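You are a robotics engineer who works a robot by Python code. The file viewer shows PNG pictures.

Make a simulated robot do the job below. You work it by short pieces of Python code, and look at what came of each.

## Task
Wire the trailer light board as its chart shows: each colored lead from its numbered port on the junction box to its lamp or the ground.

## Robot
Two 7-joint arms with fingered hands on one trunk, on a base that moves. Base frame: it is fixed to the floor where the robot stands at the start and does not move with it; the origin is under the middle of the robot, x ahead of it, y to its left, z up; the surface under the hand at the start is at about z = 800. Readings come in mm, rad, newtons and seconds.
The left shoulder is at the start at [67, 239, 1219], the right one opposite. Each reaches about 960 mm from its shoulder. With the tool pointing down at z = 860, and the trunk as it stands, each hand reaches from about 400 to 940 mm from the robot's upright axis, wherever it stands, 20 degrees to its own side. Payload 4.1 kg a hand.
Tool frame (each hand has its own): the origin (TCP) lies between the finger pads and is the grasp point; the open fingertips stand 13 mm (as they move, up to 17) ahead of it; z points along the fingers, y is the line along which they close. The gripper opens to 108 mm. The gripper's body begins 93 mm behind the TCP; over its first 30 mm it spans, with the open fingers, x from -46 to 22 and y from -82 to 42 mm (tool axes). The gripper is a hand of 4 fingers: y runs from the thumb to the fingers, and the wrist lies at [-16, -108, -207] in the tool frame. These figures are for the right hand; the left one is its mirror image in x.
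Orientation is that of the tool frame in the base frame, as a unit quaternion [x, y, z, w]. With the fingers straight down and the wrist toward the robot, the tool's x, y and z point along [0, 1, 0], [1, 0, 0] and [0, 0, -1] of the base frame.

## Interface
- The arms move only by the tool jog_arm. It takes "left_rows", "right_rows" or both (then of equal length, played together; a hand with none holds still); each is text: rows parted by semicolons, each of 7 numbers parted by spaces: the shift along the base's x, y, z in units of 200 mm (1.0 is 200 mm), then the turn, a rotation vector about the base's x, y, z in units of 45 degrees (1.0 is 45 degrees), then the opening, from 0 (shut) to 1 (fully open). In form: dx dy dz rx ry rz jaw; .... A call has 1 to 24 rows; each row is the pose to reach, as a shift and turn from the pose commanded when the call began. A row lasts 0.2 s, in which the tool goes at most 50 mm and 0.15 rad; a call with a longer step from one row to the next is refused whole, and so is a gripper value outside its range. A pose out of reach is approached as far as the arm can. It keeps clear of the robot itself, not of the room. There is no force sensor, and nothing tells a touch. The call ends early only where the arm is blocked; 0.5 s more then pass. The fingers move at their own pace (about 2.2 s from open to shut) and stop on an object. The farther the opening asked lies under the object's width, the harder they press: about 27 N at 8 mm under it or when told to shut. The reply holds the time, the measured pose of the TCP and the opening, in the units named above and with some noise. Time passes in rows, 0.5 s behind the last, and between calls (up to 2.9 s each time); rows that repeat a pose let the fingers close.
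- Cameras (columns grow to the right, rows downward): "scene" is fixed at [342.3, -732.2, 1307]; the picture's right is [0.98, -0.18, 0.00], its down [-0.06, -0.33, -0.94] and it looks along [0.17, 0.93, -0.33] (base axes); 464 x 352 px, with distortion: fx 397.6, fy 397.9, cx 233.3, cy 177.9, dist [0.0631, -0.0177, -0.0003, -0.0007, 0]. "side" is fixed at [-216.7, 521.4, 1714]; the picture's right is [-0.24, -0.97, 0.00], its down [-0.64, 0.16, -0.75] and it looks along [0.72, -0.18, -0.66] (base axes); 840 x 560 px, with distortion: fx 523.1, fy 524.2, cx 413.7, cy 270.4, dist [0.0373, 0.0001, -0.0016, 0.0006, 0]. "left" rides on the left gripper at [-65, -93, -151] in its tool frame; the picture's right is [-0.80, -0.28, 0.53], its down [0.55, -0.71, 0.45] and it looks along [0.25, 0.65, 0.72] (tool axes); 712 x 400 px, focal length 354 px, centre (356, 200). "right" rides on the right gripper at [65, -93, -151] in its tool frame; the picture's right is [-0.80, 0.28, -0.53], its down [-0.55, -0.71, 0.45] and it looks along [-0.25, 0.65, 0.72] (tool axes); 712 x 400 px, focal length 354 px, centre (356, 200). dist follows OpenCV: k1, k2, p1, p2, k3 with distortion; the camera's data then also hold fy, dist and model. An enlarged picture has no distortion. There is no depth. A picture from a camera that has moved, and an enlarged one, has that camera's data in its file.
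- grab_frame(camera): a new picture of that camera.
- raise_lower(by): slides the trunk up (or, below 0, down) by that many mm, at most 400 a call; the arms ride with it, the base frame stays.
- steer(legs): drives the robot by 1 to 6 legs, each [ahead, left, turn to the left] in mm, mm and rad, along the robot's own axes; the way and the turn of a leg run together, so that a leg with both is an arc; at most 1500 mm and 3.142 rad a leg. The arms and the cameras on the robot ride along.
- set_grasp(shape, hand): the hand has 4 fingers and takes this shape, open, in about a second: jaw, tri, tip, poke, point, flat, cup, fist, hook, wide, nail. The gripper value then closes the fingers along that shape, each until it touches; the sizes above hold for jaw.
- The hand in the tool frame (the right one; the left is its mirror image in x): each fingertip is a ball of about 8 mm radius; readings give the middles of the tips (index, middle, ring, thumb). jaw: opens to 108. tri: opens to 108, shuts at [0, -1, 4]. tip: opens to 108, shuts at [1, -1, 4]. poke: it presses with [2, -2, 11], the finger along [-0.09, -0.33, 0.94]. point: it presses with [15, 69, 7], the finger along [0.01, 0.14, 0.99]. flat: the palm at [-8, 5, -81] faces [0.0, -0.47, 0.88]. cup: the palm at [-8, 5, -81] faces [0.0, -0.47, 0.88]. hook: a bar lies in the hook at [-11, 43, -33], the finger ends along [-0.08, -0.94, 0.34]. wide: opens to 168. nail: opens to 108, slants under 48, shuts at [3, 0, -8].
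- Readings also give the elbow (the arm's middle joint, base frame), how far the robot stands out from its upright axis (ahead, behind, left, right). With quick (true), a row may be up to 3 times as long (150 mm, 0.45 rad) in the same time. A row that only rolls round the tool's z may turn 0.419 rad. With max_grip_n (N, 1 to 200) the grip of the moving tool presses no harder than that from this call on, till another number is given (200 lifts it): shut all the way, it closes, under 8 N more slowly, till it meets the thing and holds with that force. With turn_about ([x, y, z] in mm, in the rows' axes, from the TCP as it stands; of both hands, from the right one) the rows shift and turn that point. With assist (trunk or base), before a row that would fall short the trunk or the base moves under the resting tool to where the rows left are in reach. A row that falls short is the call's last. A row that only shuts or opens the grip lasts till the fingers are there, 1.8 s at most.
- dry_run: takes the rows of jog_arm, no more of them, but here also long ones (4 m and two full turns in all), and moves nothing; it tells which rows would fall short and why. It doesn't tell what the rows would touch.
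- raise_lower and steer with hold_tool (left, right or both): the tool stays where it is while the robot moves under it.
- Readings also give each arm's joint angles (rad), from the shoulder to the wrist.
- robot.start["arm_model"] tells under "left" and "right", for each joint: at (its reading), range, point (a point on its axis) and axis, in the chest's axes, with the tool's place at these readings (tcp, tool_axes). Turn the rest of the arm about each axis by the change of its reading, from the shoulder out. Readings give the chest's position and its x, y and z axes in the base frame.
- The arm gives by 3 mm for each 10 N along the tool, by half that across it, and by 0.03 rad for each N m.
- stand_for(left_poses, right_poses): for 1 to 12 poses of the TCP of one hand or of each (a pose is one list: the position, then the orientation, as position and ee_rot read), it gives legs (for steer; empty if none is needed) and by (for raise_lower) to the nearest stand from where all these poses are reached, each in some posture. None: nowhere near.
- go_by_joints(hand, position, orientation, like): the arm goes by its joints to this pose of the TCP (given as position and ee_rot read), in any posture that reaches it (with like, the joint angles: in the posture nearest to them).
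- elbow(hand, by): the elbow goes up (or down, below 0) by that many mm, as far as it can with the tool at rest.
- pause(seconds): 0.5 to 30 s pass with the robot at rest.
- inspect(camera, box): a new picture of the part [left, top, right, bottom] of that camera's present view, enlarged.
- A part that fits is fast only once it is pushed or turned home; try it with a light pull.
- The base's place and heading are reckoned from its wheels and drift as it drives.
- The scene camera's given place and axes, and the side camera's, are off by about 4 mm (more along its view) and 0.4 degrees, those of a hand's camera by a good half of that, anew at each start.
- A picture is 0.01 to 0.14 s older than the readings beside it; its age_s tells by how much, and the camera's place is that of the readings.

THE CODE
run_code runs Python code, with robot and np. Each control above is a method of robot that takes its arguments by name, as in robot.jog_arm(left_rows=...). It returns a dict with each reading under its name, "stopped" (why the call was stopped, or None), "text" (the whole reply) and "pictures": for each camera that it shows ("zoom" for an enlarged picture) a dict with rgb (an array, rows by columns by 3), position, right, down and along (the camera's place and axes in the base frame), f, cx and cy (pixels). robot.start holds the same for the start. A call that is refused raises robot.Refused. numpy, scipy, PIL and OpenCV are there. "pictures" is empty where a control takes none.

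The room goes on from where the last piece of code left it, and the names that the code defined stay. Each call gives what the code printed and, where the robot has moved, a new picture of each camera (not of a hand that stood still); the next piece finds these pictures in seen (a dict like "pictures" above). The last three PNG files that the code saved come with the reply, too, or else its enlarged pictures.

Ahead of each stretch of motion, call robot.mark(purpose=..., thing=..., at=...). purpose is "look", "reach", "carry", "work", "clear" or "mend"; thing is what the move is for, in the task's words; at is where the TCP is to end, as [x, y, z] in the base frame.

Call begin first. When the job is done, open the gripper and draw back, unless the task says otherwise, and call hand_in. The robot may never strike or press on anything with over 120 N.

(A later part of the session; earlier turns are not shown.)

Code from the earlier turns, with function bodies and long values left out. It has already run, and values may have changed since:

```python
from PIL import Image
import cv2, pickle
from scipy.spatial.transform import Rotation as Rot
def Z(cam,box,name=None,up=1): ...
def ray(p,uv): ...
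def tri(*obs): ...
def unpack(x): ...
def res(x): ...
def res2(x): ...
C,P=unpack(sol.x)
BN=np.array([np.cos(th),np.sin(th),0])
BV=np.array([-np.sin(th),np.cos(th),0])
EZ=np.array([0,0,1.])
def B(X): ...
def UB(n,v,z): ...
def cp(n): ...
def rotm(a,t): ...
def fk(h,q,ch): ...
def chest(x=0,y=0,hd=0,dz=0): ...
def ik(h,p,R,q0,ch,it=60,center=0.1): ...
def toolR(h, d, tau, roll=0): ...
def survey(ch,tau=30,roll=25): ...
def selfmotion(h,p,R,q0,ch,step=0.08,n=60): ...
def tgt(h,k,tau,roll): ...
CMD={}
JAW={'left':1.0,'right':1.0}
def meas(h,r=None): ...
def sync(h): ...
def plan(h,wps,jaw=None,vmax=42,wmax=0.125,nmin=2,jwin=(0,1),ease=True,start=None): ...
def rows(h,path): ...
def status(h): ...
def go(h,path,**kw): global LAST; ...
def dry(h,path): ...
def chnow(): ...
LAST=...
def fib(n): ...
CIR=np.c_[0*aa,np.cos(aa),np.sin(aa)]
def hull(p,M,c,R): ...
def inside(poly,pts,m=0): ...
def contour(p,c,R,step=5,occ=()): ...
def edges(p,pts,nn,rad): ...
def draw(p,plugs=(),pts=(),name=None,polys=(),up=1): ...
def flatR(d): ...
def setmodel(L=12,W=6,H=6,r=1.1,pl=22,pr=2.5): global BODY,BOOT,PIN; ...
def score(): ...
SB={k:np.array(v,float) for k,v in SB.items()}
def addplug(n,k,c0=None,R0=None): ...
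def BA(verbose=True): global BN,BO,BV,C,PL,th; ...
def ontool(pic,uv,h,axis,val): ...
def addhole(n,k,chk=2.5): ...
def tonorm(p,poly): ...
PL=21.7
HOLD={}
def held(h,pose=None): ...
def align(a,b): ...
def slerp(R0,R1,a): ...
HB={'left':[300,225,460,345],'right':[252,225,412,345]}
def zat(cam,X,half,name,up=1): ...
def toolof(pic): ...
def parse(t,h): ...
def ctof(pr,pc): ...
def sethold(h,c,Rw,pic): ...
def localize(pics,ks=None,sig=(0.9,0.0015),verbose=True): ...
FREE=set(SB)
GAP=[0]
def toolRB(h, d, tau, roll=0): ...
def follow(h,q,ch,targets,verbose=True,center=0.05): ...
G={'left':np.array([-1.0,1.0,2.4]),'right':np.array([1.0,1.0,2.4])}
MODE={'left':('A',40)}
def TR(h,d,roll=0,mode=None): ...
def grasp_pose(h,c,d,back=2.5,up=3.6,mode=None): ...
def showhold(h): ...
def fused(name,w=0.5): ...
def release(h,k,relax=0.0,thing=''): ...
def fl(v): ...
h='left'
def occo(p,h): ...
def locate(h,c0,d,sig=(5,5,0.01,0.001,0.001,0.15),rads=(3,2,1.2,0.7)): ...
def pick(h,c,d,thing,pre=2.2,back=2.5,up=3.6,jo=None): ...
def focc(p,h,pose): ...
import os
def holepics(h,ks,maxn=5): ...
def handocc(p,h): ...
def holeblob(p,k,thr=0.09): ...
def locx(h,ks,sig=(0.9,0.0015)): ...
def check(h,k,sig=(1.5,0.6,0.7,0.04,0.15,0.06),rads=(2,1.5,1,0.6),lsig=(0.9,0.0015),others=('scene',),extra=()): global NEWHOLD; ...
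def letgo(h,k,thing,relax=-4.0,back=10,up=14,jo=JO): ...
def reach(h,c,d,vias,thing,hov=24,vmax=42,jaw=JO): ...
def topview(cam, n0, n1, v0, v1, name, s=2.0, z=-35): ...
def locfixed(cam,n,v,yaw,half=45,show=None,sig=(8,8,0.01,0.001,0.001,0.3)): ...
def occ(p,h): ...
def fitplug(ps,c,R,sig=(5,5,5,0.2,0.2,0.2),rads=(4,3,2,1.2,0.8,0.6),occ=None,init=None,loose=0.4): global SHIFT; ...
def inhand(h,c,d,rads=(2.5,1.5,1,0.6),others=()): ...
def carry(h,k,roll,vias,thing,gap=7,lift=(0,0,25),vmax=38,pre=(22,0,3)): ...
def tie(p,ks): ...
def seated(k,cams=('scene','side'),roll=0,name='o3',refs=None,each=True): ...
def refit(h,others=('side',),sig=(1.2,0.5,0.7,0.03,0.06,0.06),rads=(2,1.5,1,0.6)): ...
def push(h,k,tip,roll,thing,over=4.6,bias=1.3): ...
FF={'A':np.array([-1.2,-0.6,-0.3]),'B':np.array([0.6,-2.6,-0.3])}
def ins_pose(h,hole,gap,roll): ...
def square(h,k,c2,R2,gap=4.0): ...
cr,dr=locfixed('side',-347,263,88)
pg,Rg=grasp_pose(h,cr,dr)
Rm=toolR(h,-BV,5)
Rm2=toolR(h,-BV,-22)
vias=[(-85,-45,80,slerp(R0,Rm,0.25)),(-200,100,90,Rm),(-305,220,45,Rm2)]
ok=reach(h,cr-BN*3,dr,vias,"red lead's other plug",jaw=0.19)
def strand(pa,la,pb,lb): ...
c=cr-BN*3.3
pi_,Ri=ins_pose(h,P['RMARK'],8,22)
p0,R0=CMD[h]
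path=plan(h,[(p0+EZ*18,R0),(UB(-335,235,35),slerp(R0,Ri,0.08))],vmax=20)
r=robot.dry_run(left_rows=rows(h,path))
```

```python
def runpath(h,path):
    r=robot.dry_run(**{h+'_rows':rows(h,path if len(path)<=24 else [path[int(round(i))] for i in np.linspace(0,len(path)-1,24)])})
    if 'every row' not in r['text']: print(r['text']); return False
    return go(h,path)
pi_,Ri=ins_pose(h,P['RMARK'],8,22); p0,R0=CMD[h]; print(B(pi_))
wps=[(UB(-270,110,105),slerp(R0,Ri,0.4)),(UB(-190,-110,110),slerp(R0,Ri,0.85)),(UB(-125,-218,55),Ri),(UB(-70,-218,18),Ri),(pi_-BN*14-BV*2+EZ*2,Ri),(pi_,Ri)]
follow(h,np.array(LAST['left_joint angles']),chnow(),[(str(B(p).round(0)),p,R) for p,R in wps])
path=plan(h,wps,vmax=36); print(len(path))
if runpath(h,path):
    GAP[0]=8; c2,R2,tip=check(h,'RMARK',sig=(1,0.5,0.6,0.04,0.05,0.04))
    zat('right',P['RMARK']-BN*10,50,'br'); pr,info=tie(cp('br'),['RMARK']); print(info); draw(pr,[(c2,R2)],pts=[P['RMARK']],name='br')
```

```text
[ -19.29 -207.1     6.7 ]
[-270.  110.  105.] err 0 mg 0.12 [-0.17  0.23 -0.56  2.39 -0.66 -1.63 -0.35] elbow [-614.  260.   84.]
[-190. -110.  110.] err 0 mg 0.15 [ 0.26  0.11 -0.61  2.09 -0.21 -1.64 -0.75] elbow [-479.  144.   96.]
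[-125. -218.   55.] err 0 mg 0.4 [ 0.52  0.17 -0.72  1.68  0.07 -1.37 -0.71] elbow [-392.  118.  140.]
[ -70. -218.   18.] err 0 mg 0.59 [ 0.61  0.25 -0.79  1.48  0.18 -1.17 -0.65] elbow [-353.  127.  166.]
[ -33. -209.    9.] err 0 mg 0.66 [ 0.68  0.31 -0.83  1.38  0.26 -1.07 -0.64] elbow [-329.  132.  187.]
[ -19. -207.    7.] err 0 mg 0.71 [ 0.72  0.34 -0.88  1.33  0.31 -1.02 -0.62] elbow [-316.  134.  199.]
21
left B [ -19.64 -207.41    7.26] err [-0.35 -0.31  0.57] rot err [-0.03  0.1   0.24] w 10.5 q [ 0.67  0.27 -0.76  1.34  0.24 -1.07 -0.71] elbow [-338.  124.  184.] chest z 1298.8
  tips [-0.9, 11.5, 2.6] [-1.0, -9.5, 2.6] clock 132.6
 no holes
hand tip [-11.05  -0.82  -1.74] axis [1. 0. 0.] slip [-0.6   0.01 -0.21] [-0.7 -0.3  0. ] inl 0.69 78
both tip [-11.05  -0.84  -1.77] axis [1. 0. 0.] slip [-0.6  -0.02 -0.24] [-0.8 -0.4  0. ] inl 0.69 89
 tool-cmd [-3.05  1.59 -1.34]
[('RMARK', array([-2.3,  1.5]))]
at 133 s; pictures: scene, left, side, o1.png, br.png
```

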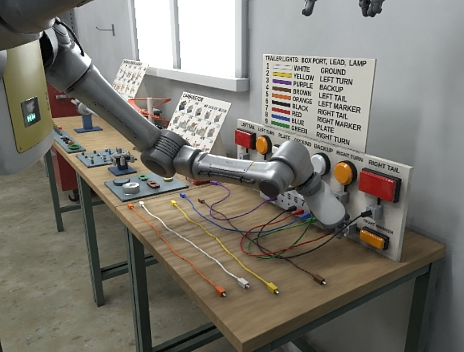

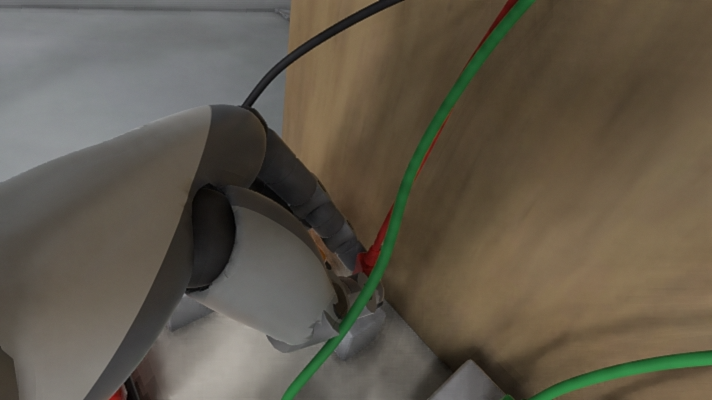

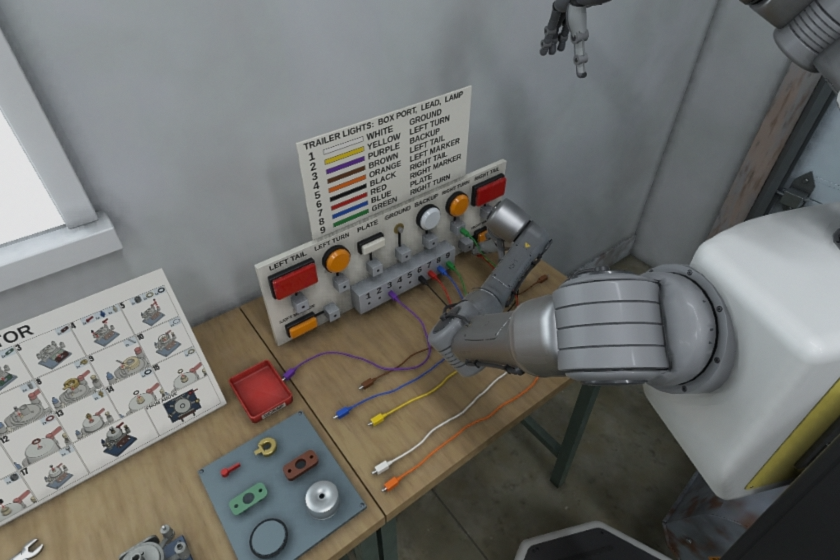

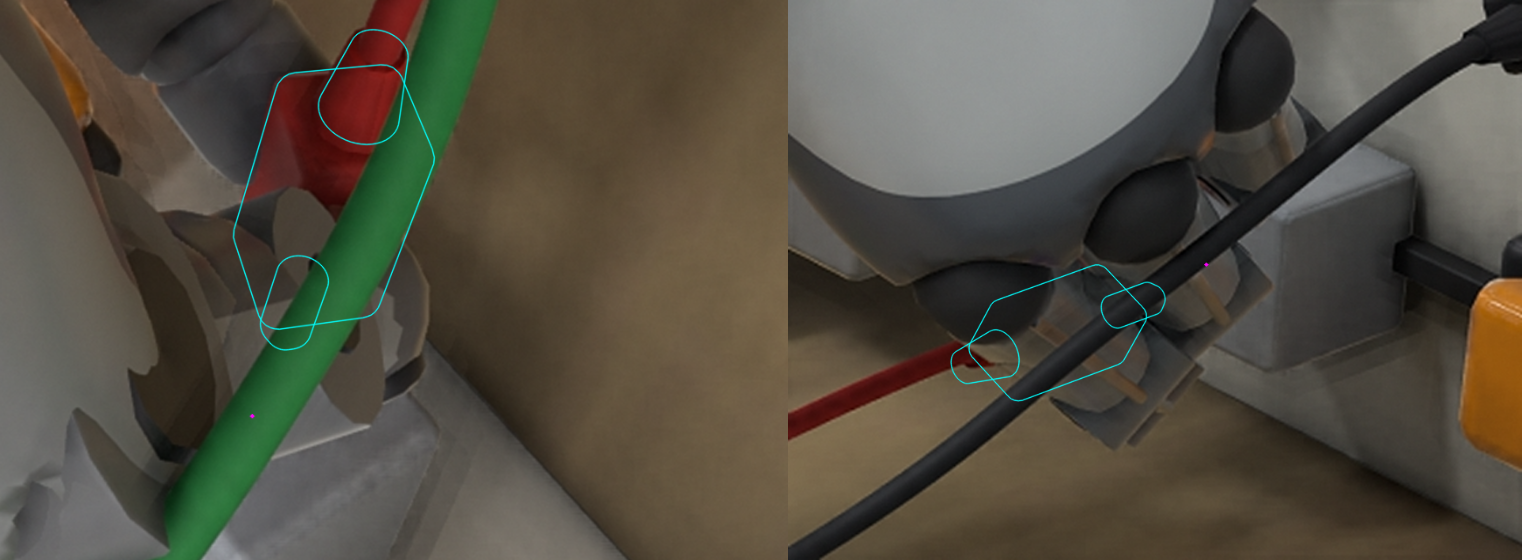

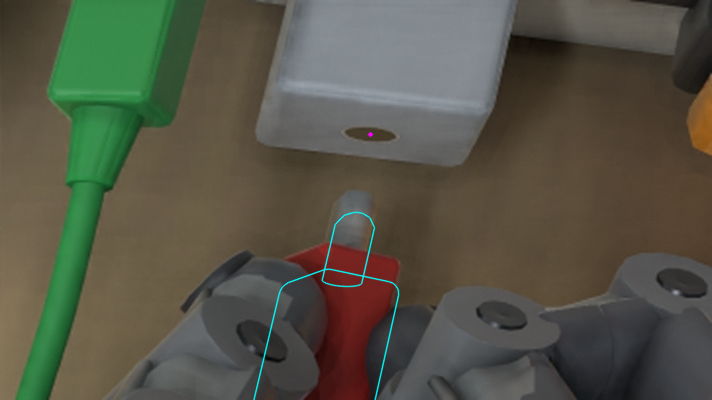

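```python
def extcheck(h,k,cams=('right','side'),half=45,refs=None,sig=(2,1.5,1.5,0.03,0.03,0.03),rads=(2.5,1.5,1,0.6),extra=None):
    f=FF[MODE[h][0]]; pose=(CMD[h][0]-BN*f[0]-BV*f[1]-EZ*f[2],CMD[h][1]); c0,R0=held(h,pose); pics=[];oc=[]
    tipn=B(c0+R0[:,0]*PL)[0]-SB[k][0]
    for cam in cams:
        zat(cam,P[k]-BN*10,half,'s_'); p,info=tie(cp('s_'),refs or [k]); os.remove('s_.png'); print(' ',cam,info); pics.append(p)
        o=focc(p,h,pose)
        if tipn>-1.5: o+=[hull(p,np.concatenate([[max(13.5,PL-tipn-2.5),0,0]+4*CIR,[PL+2,0,0]+4*CIR]),c0,R0)[0]]
        oc.append(o+[np.array(e,float) for e in (extra or {}).get(cam,[])])
    c2,R2,i=fitplug(pics,c0,R0,sig=sig,occ=oc,rads=rads,loose=0.15)
    tip=B(c2+R2[:,0]*PL)-SB[k]; print('ext tip',tip,'axis',R2[:,0]@np.c_[BN,BV,EZ],'dev',i['x'][:3],'sd',i['sd'][:3],'inl',round(i['inl'],2),i['n'])
    ims=[draw(pp,[(c2,R2)],pts=[P[k]],up=2 if pp['cam']!='side' else 1) for pp in pics]
    Image.fromarray(np.hstack([cv2.resize(m,None,fx=520/m.shape[0],fy=520/m.shape[0]) for m in ims])).save('o1.png')
    return c2,R2,tip
c2,R2,tip=extcheck(h,'RMARK')
```

```text
right [('RMARK', array([-2.3,  1.8]))]
  side [('RMARK', array([-0.2,  0.8]))]
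ext tip [-8.11 -0.33 -0.54] axis [ 1.   -0.01 -0.02] dev [-0.1  -0.09 -0.18] sd [0.18 0.29 0.33] inl 0.75 102
at 133 s; pictures: o1.png
```

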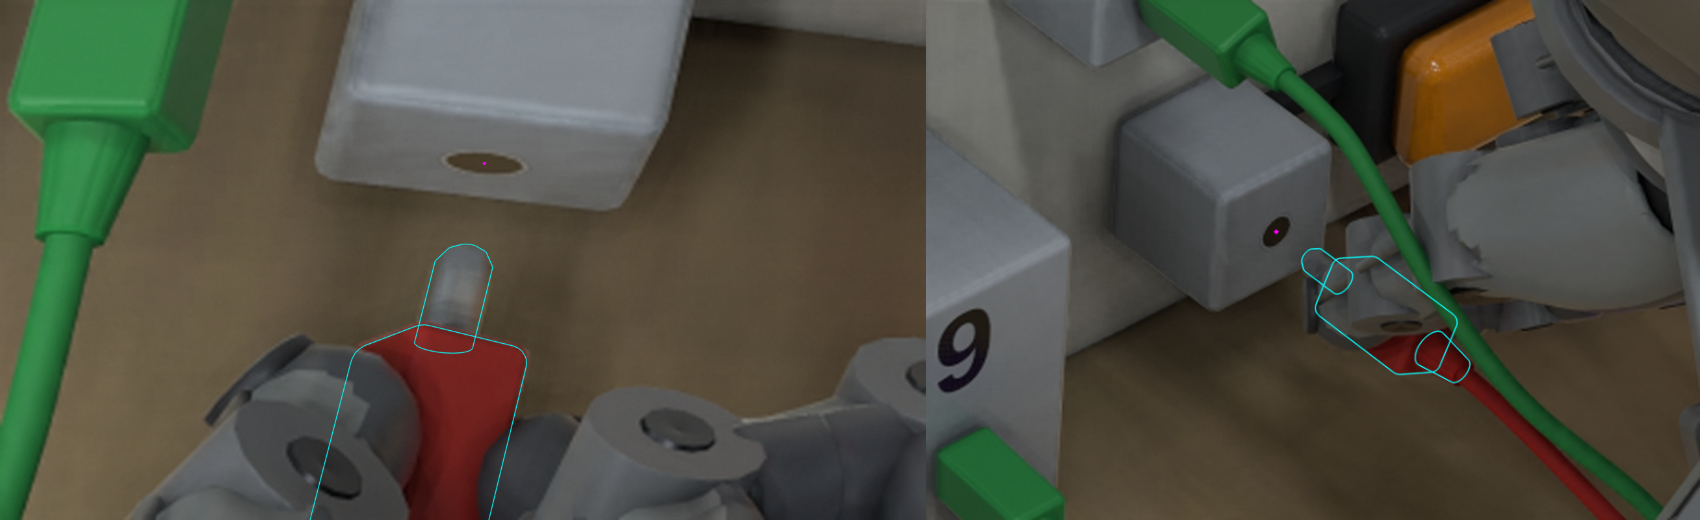

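```python
push(h,'RMARK',tip,22,"red plug into the right marker socket",over=4.4,bias=1.2)
zat('right',P['RMARK']-BN*10,45,'br'); zat('side',P['RMARK']-BN*10,45,'b');
```

```text
left B [  -1.5  -206.58    7.46] err [-4.72 -0.26  1.33] rot err [-0.06  0.25  0.26] w 10.9 q [ 0.7   0.27 -0.76  1.27  0.28 -1.03 -0.74] elbow [-329.  118.  191.] chest z 1297.9
  tips [-0.4, 12.0, 2.7] [-1.1, -8.5, 1.5] clock 134.3
at 134 s; pictures: scene, left, side, br.png, b.png
```

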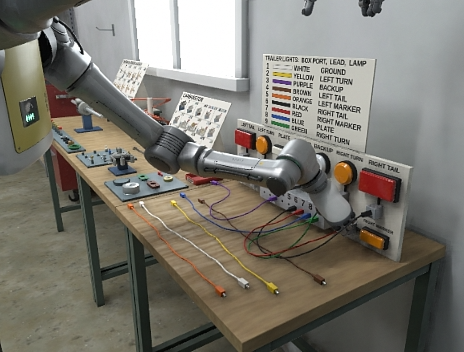

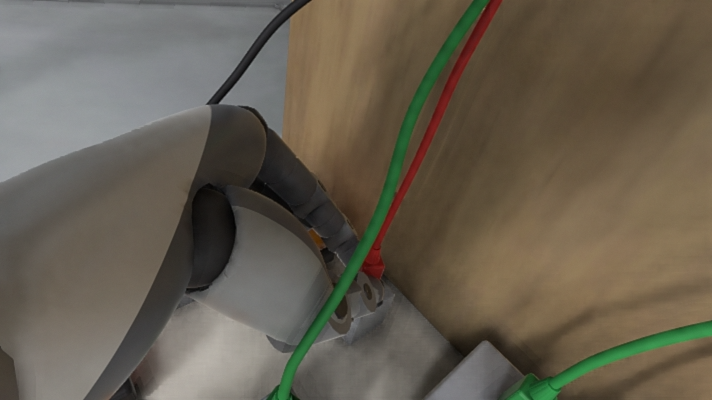

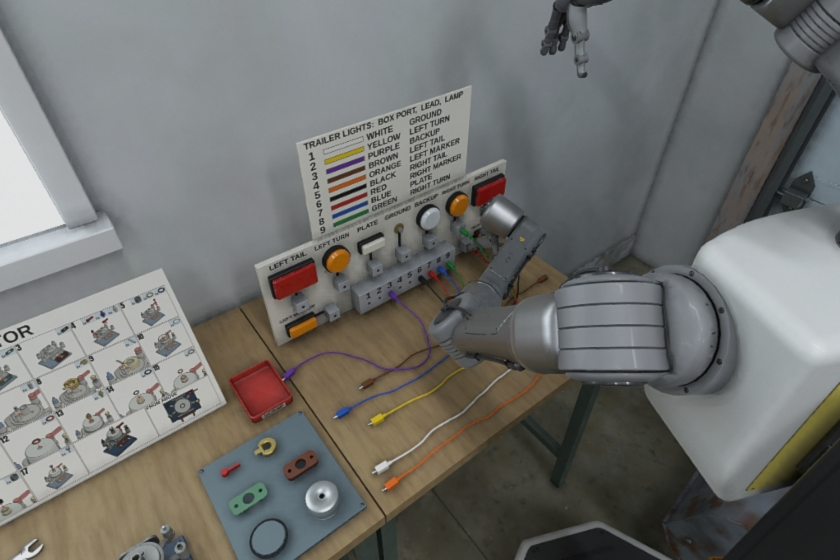

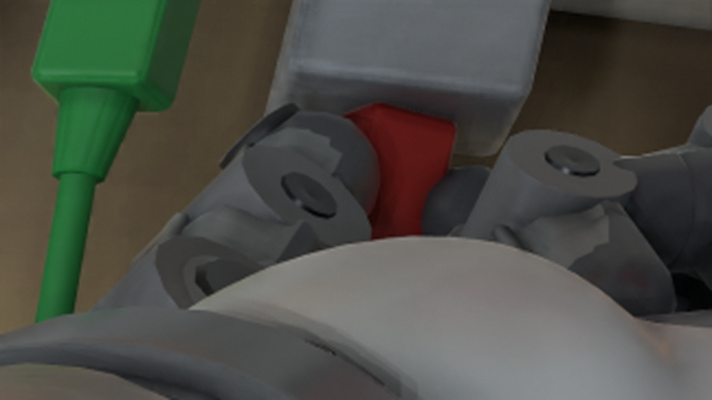

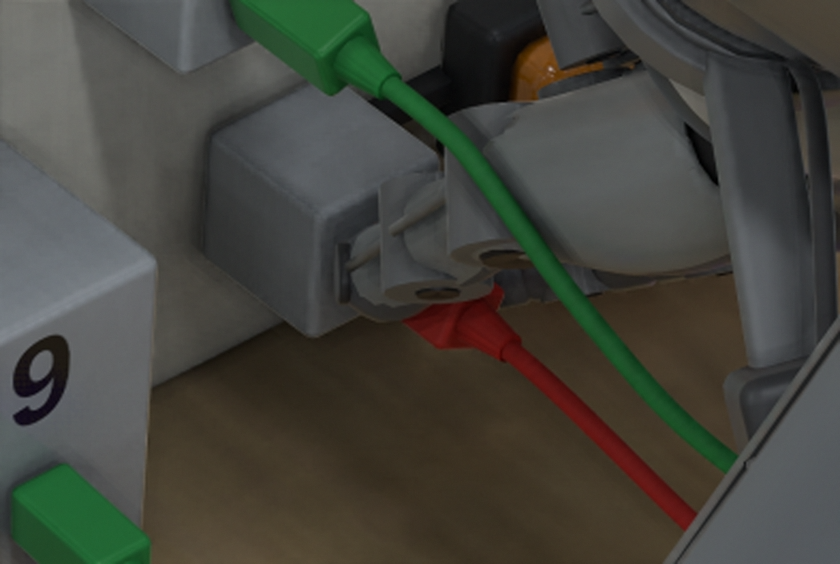

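```python
cpu,dpu=locfixed('side',-48,360,104,show='o2',sig=(4,4,0.01,0.001,0.001,0.2))
p0,R0=CMD[h]; p1=p0-BN*4.6; FREE.discard('RMARK'); JAW[h]=0.19
robot.mark(purpose="clear",thing="red plug in the right marker socket",at=fl(UB(-125,-218,60)))
go(h,[(p1,R0,0.0),(p1,R0,0.15),(p1,R0,0.19)]+plan(h,[(p1-BN*18+EZ*9-BV*3,R0),(UB(-70,-220,30),R0),(UB(-120,-218,65),R0)],start=(p1,R0),vmax=24))
seated('RMARK',cams=('side','right'),roll=22,refs=None,each=True)
```

```text
plug [-45.69 357.36 -33.  ] yaw 107.7 inl 0.8
left B [-120.45 -217.52   63.96] err [-0.45  0.48 -1.04] rot err [-0.09  0.02  0.07] w 22.2 q [ 0.57  0.25 -0.8   1.72  0.13 -1.38 -0.61] elbow [-362.  135.  155.] chest z 1298.6
  tips [0.3, 17.8, 4.8] [1.5, -19.0, 3.4] clock 137.3
RMARK ['side'] depth 10.02 off [ 0.05 -0.09] rot [25.6  0.1  0.1] inl 0.91 115
RMARK ['right'] depth 8.89 off [-2.03  0.96] rot [24.8 -0.1  0.1] inl 0.89 148
RMARK ['side', 'right'] depth 9.77 off [0.25 0.01] rot [25.8  0.1 -0.1] inl 0.71 251
at 137 s; pictures: scene, left, side, o2.png, o3.png
```

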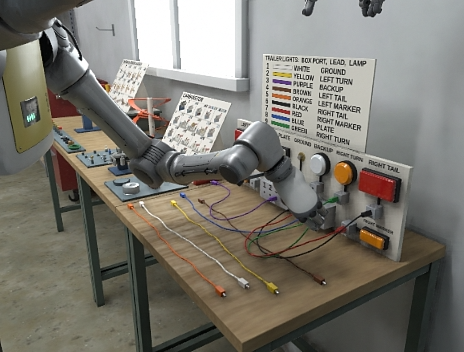

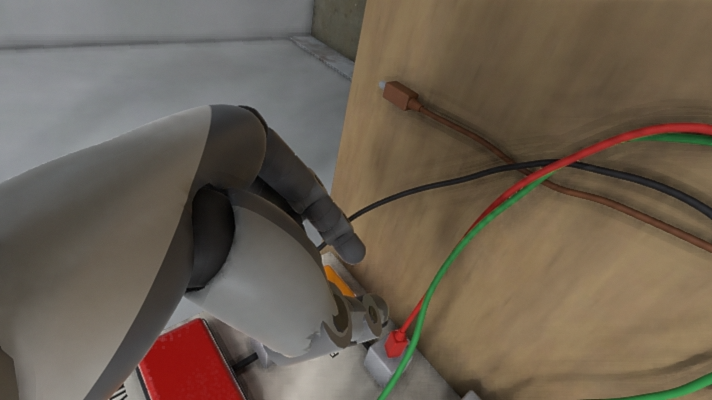

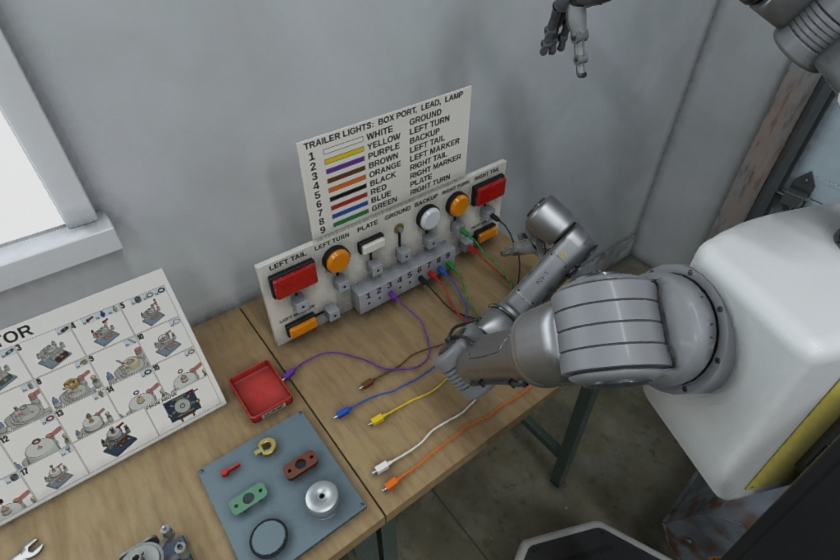

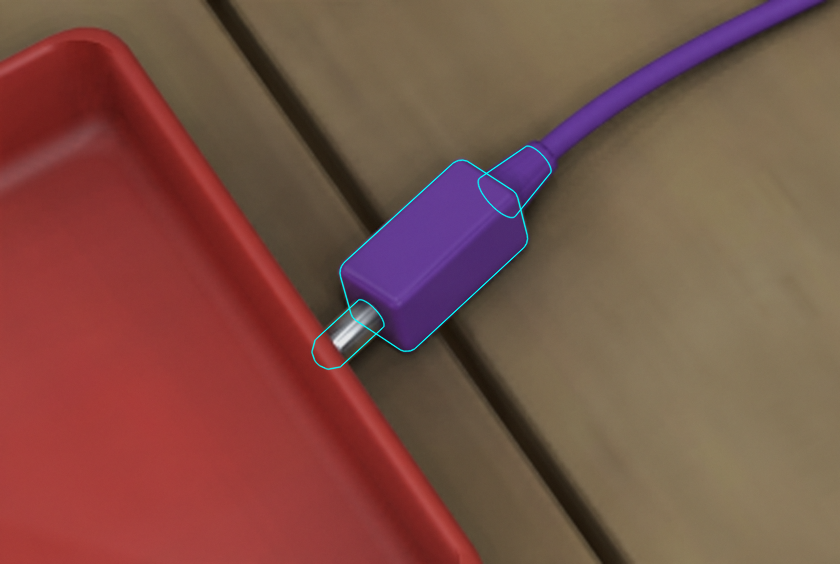

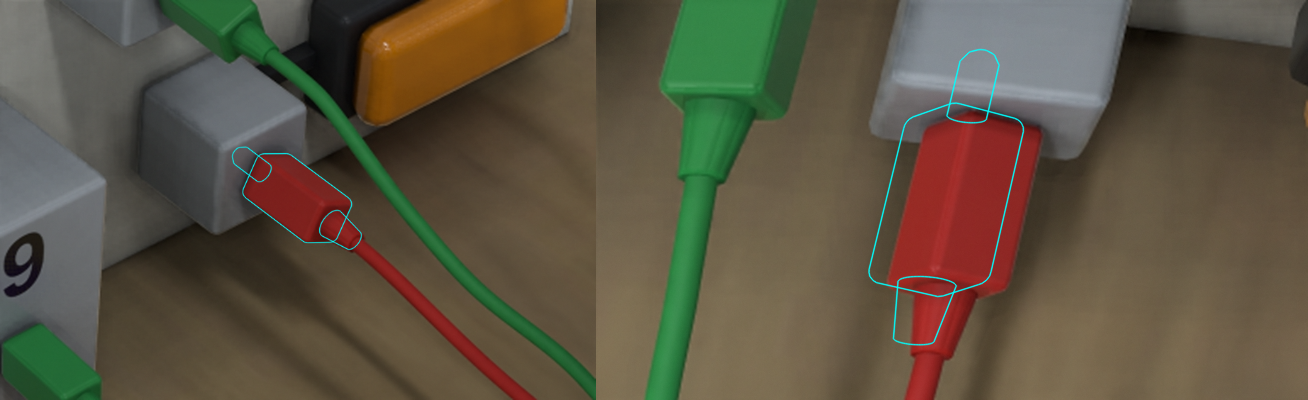

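```python
dh=BN*np.cos(np.radians(103))+BV*np.sin(np.radians(103))
pg,Rg=grasp_pose(h,cpu,dh); p0,R0=CMD[h]
vias=[(-150,-120,105,0.12),(-135,150,95,0.6),(-80,315,35,0.95)]
follow(h,np.array(LAST['left_joint angles']),chnow(),[(str(v),UB(*v[:3]),slerp(R0,Rg,v[3])) for v in vias]+[('g',pg,Rg)])
ok=reach(h,cpu,dh,vias,"purple lead's other plug")
if ok: c,d=locate(h,cpu,dpu); os.remove('a.png'); zat('side',cpu,110,'b')
```

```text
(-150, -120, 105, 0.12) err 0 mg 0.42 [ 0.47  0.39 -0.8   2.02  0.01 -1.58 -0.42] elbow [-374.  200.  148.]
(-135, 150, 95, 0.6) err 0 mg 0.34 [ 0.1   0.43 -0.4   2.08 -0.43 -1.66 -0.08] elbow [-482.  286.  112.]
(-80, 315, 35, 0.95) err 0 mg 0.37 [ 0.14  0.32  0.03  1.63 -0.61 -1.5   0.22] elbow [-476.  255.  105.]
g err 0 mg 0.54 [ 0.21  0.31  0.12  1.32 -0.66 -1.31  0.37] elbow [-452.  242.  112.]
left B [-43.72 350.02  -1.54] err [1.25 0.19 1.46] rot err [0.06 0.44 0.03] w 23.4 q [ 0.19  0.47 -0.08  1.42 -0.49 -1.47  0.46] elbow [-441.  290.  128.] chest z 1298.3
  tips [0.3, 17.8, 4.8] [1.5, -19.0, 3.4] clock 142.1
plug [-45.51 358.73 -33.  ] yaw 108.4 moved [ 1.26 -0.58] inl 0.75 125 cmd-tool [-0.13 -0.34  0.91]
at 142 s; pictures: scene, left, side, o1.png, b.png
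```

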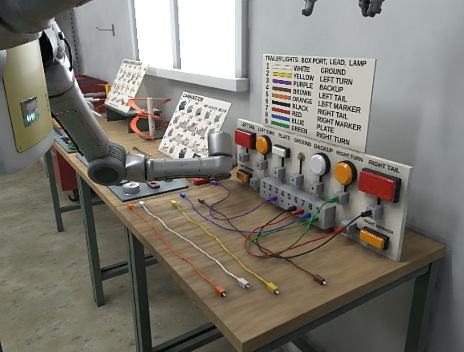

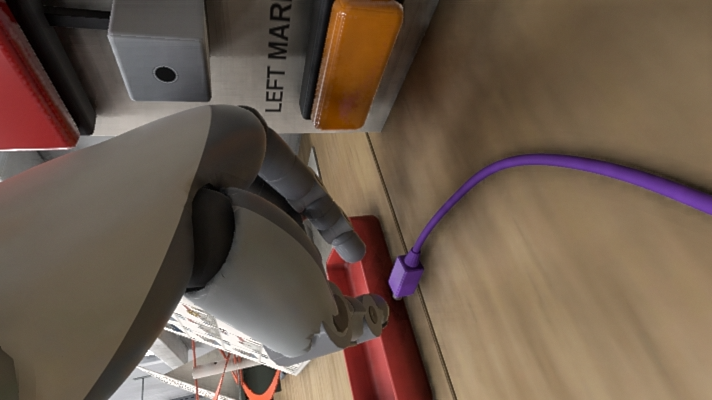

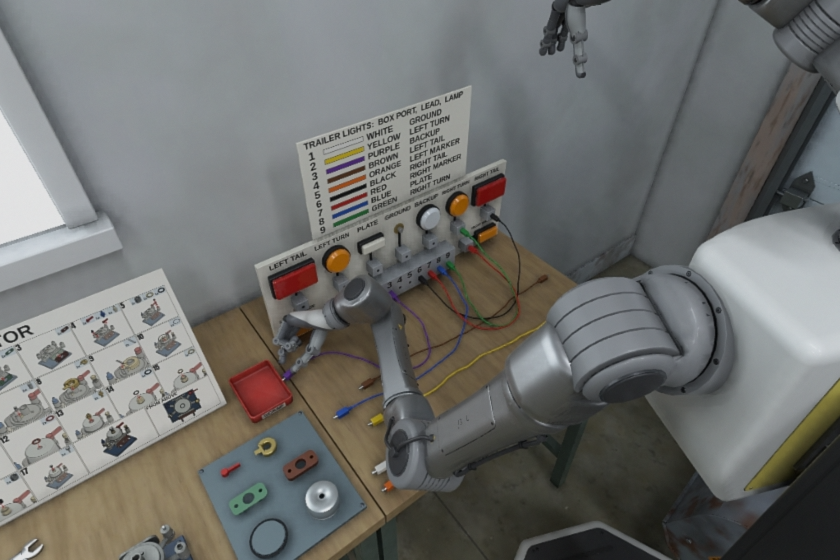

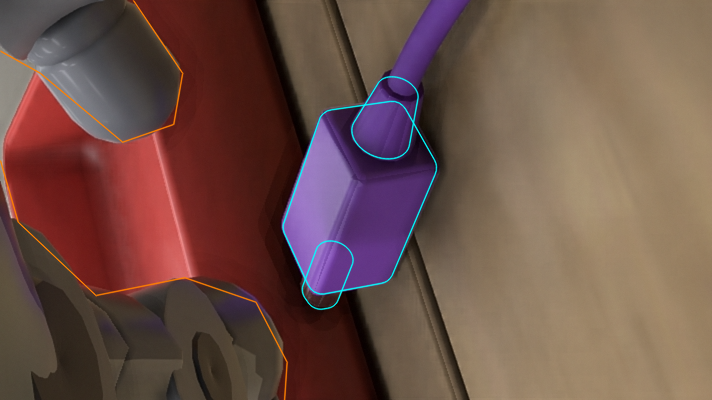

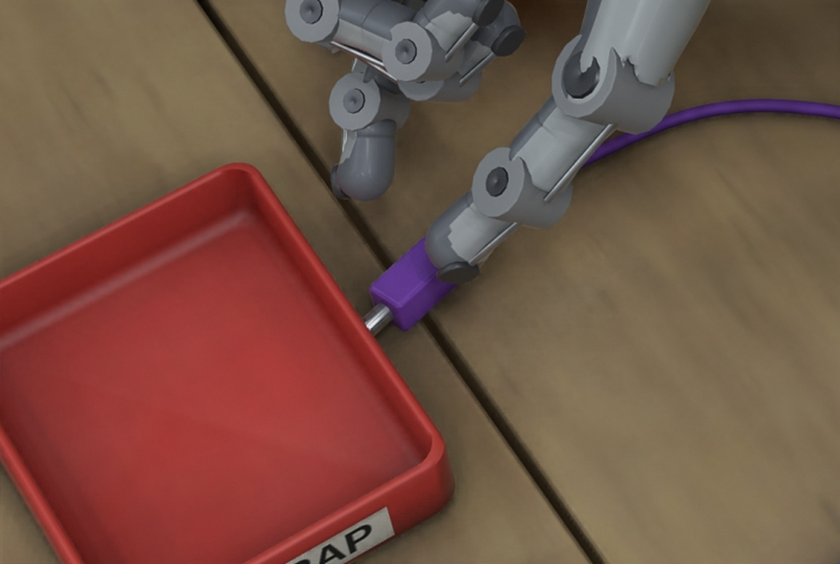

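```python
pick(h,cpu,dh,"purple lead's other plug",pre=1.8,back=4.5,up=3.4); inhand(h,cpu,dpu,others=('side',))
if 11<LAST[h+'_width']<17.5:
    pi_,Ri=ins_pose(h,P['BACK'],8,0); p0,R0=CMD[h]
    robot.mark(purpose="carry",thing="purple lead to the backup lamp",at=fl(pi_))
    if runpath(h,plan(h,[(p0+EZ*8-BV*7-BN*2,R0),(UB(-85,320,25),slerp(R0,Ri,0.06)),(UB(-130,265,85),slerp(R0,Ri,0.2))],vmax=28)): refit(h)
```

```text
left B [-45.16 351.49 -25.24] err [ 0.26 -0.29  1.96] rot err [0.06 0.44 0.03] w 13.2 q [ 0.18  0.46 -0.09  1.36 -0.5  -1.42  0.5 ] elbow [-444.  292.  127.] chest z 1298.3
  tips [-1.6, 10.9, 2.8] [-0.8, -11.0, 2.5] clock 144.4
 hold: centre [ 3.13 -1.38 -4.71] tip [24.81 -0.5  -4.99] rpy [0.56 0.75 2.33]
 fit [-1.72 -0.24 -0.07] shift [0.01 0.7  0.26] inl 0.73 165
left B [-130.44  262.49   84.16] err [-0.44 -2.51 -0.84] rot err [-0.15  0.37  0.07] w 10.3 q [-0.01  0.46 -0.19  2.04 -0.48 -1.62  0.17] elbow [-512.  319.  115.] chest z 1298.2
  tips [-0.7, 10.9, 3.4] [-0.8, -11.0, 2.5] clock 146.6
 hold: centre [ 3.19 -1.46 -4.68] tip [24.85 -0.19 -5.11] rpy [1.69 1.2  3.35]
 fit [ 0.06 -0.08  0.03] shift [-0.31  0.09 -0.2 ] inl 0.69 158
at 147 s; pictures: scene, left, side, o2.png
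```

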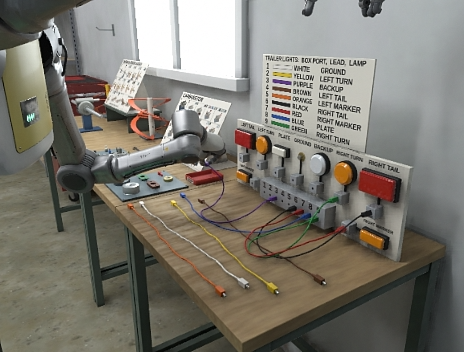

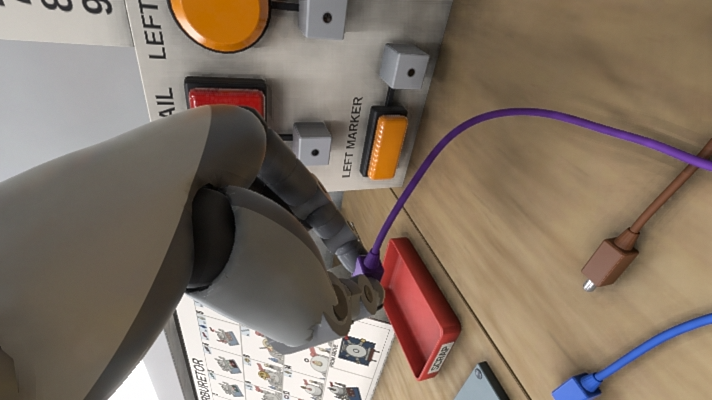

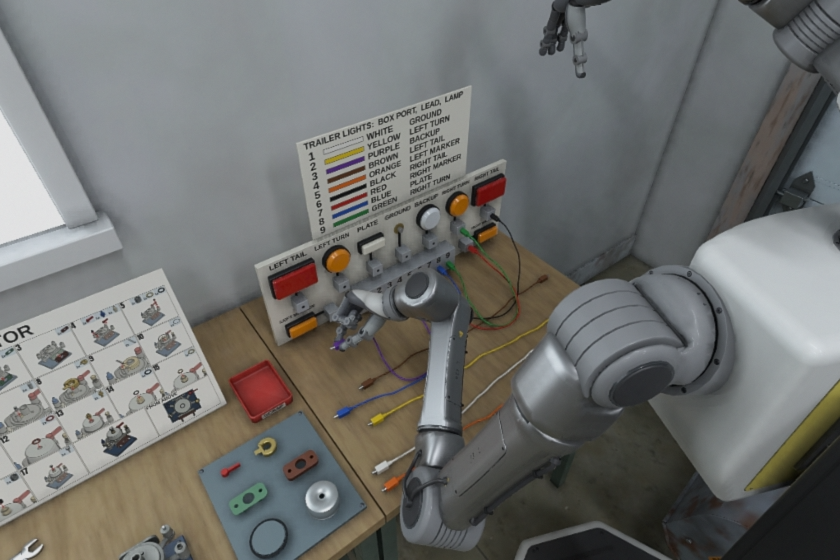

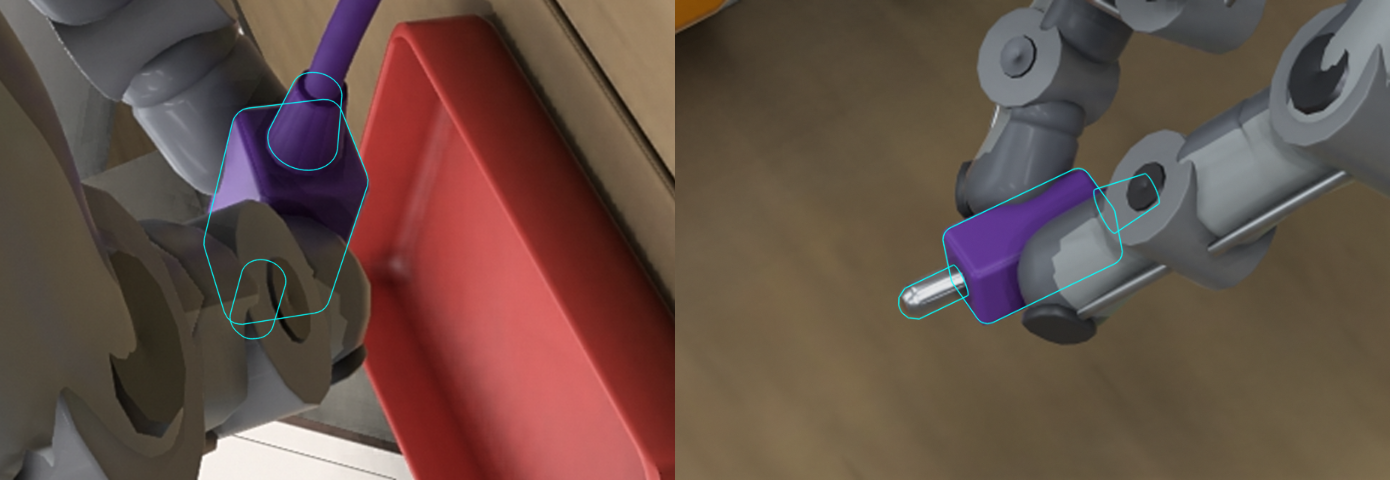

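```python
print(MODE,FREE,GAP)
print(B(CMD[h][0]) if 'CMD' in globals() else None)
```

```text
{'left': ('B', 45)} {'p5', 'p1', 'PLATE', 'p2', 'LMARK', 'LTURN', 'BACK', 'GND', 'LTAIL', 'p4'} [0]
[-130.  265.   85.]
at 147 s; pictures: none, as the robot has not moved
```

```python
print(FF,G,JAW,HB)
showhold(h)
Z('side',[150,60,700,430],'a1'); Z('scene',[0,0,464,352],'a2',2); Z('left',[0,0,712,400],'a3')
```

```text
{'A': array([-1.2, -0.6, -0.3]), 'B': array([ 0.6, -2.6, -0.3])} {'left': array([-1. ,  1. ,  2.4]), 'right': array([1. , 1. , 2.4])} {'left': np.float64(0.0), 'right': 1.0} {'left': [300, 225, 460, 345], 'right': [252, 225, 412, 345]}
 hold: centre [ 3.19 -1.46 -4.68] tip [24.85 -0.19 -5.11] rpy [1.69 1.2  3.35]
at 147 s; pictures: a1.png, a2.png, a3.png
```

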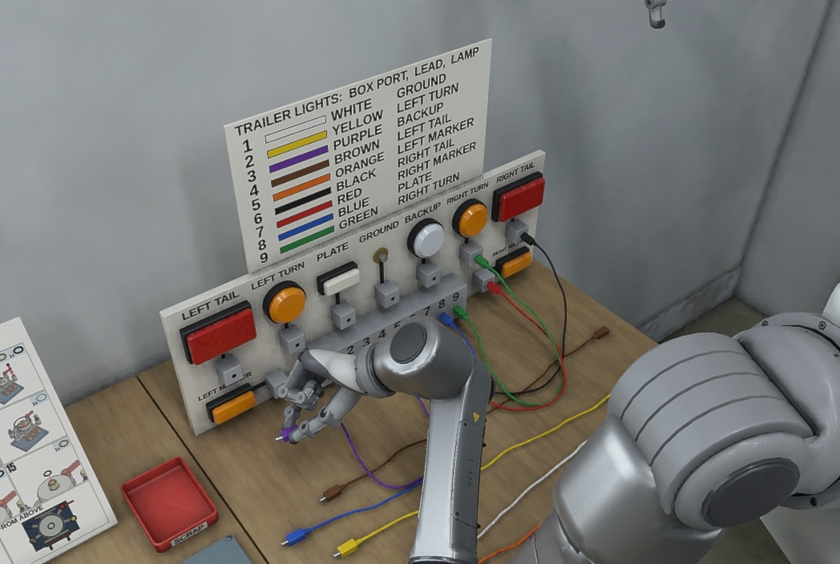

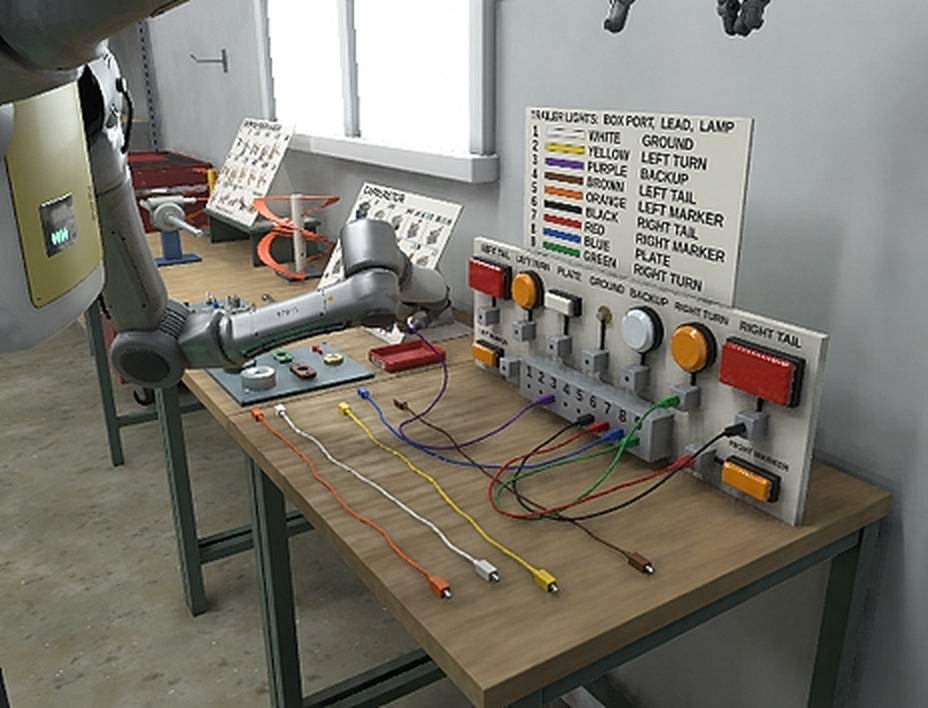

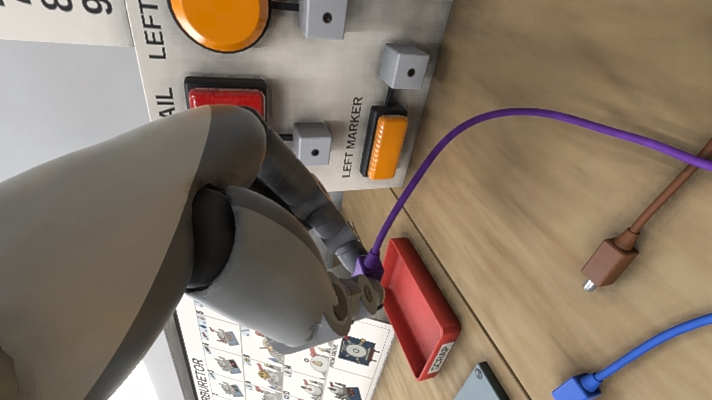

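```python
pi_,Ri=ins_pose(h,P['BACK'],8,0)
print(B(pi_), np.degrees(Rot.from_matrix(Ri@CMD[h][1].T).as_rotvec()))
p0,R0=CMD[h]
vias=[(-165,170,125,0.35),(-175,50,135,0.7),(-130,-55,115,0.97)]
wps=[(UB(*v[:3]),slerp(R0,Ri,v[3])) for v in vias]+[(pi_-BN*22+EZ*3,Ri),(pi_,Ri)]
path=plan(h,wps,vmax=38); print(len(path))
r=robot.dry_run(left_rows=rows(h,path[:24])); print(r['text'])
print([k for k in LAST.keys()])
```

```text
[-20.29 -82.95  78.31] [  1.07  -0.39 -85.29]
17
every row is in reach
left fingertips at the last pose, as now bent (base frame): [[714.0, 212.0, 915.0], [671.0, 211.0, 967.0], [677.0, 215.0, 986.0], [706.0, 233.0, 915.0]]
['stopped', 'text', 'clock', 'left_position', 'left_ee_rot', 'left_width', 'left_shape', 'left_fingertips', 'left_joint angles', 'left_elbow', 'right_position', 'right_ee_rot', 'right_width', 'right_shape', 'right_fingertips', 'right_joint angles', 'right_elbow', "left joints allow a turn about the tool's z of", 'trunk travel left (down, up)', 'robot x, y, heading', 'stands out', 'chest position', 'chest axes', 'pictures']
at 147 s; pictures: scene, side
```

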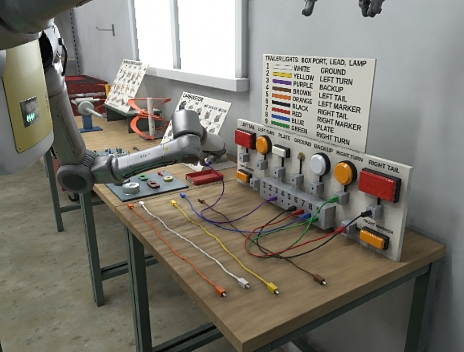

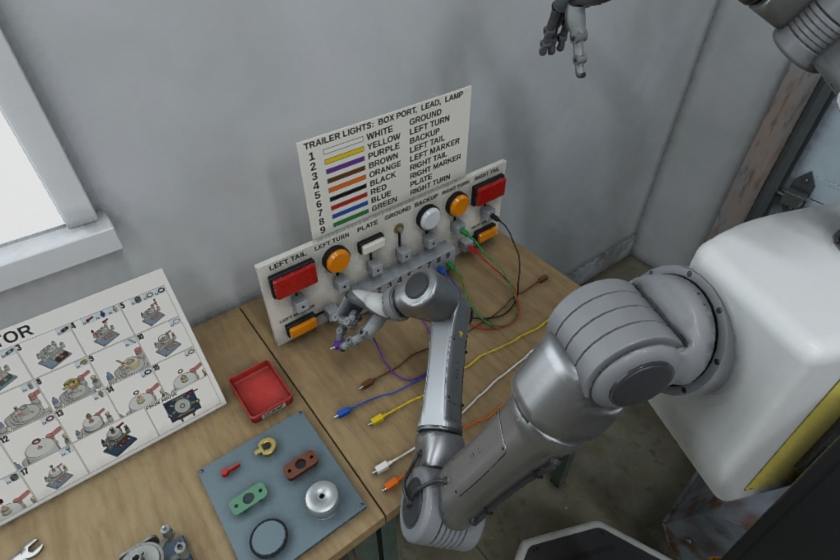

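```python
robot.mark(purpose="carry",thing="purple lead to the backup lamp",at=fl(pi_)); GAP[0]=8
ok=go(h,path)
if ok:
    c2,R2,tip=check(h,'BACK',sig=(1,0.5,0.6,0.04,0.1,0.05))
```

```text
left B [-18.51 -84.    78.36] err [ 1.78 -1.04  0.05] rot err [-0.13  0.28  0.05] w 10.6 q [ 0.43  0.69 -0.67  1.82  0.41 -0.77 -0.56] elbow [-350.  308.  198.] chest z 1297.8
  tips [-1.1, 9.3, 3.2] [-0.8, -11.0, 2.5] clock 150.5
 no holes
hand tip [-7.64 -2.62 -1.72] axis [ 1.   -0.01  0.02] slip [ 0.13 -0.06  0.11] [ 1.  -1.3 -0.5] inl 0.78 69
both tip [-7.01 -2.12 -0.94] axis [1.   0.02 0.05] slip [ 0.79 -0.23  0.12] [ 1.1 -3.3  1.4] inl 0.57 126
 tool-cmd [-0.36  0.19 -1.93]
at 151 s; pictures: scene, left, side, o1.png
```

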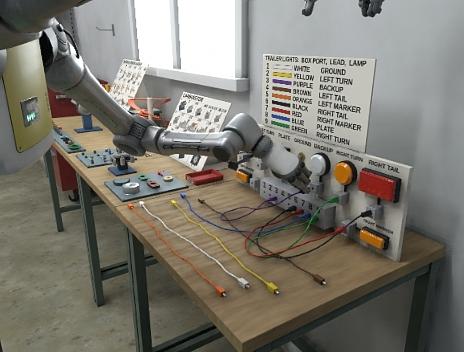

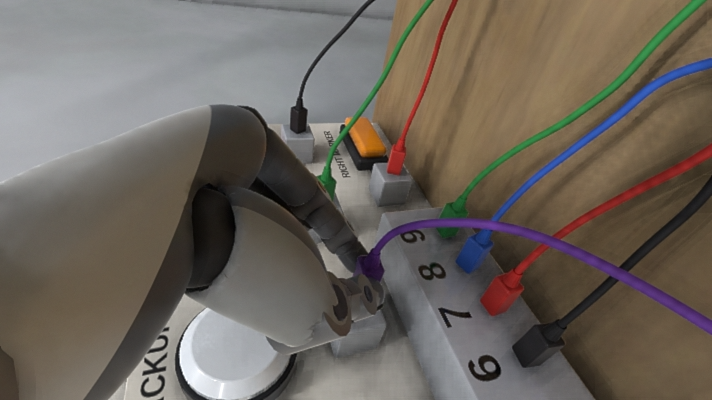

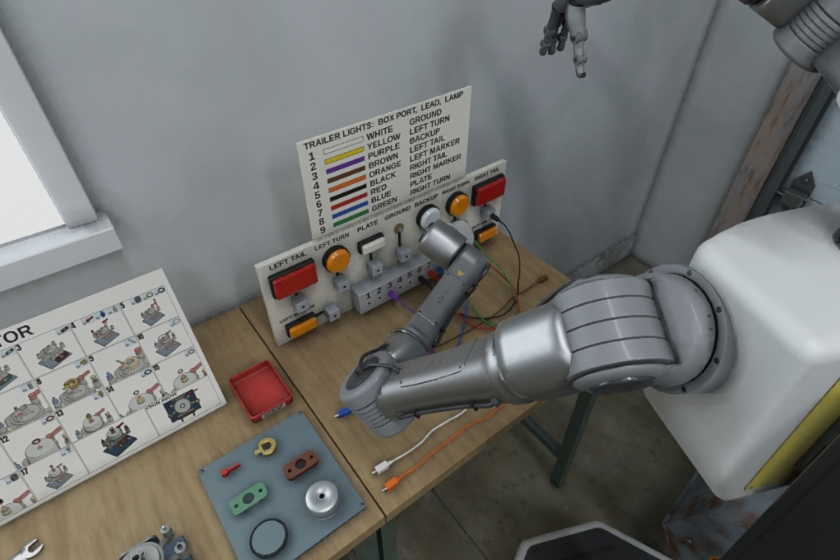

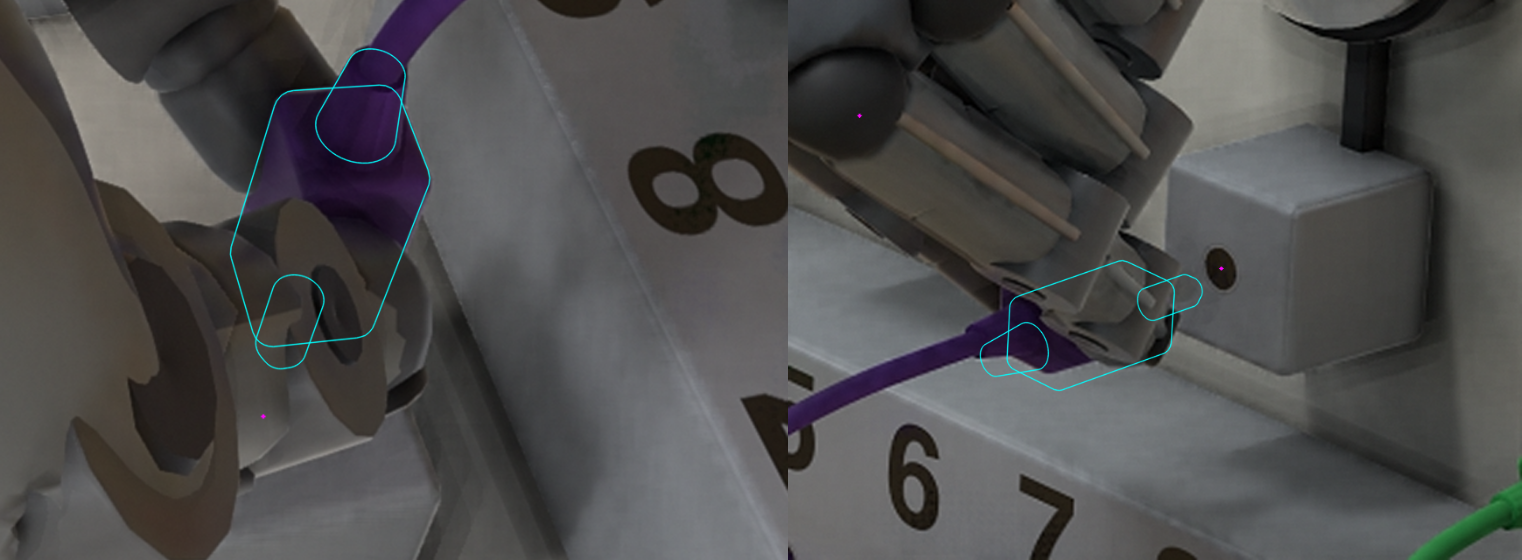

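```python
c2,R2,tip=check(h,'BACK',sig=(1,0.5,0.6,0.04,0.1,0.05),others=()); HOLD[h]=NEWHOLD; showhold(h)
c2,R2,tip=extcheck(h,'BACK',cams=('right','scene'))
```

```text
no holes
hand tip [-7.64 -2.62 -1.74] axis [ 1.   -0.01  0.02] slip [ 0.13 -0.06  0.11] [ 1.  -1.2 -0.5] inl 0.77 69
 tool-cmd [-0.36  0.19 -1.93]
 hold: centre [ 3.33 -1.51 -4.57] tip [25.   -0.43 -4.55] rpy [2.74 0.   2.86]
  right [('BACK', array([ 18.3, -11.1]))]
  scene [('BACK', array([-0.7,  0.8]))]
ext tip [-6.36 -0.82 -0.34] axis [ 1.   -0.01  0.01] dev [ 1.5  -0.56 -0.76] sd [0.16 0.23 0.26] inl 0.7 117
at 151 s; pictures: o1.png
```

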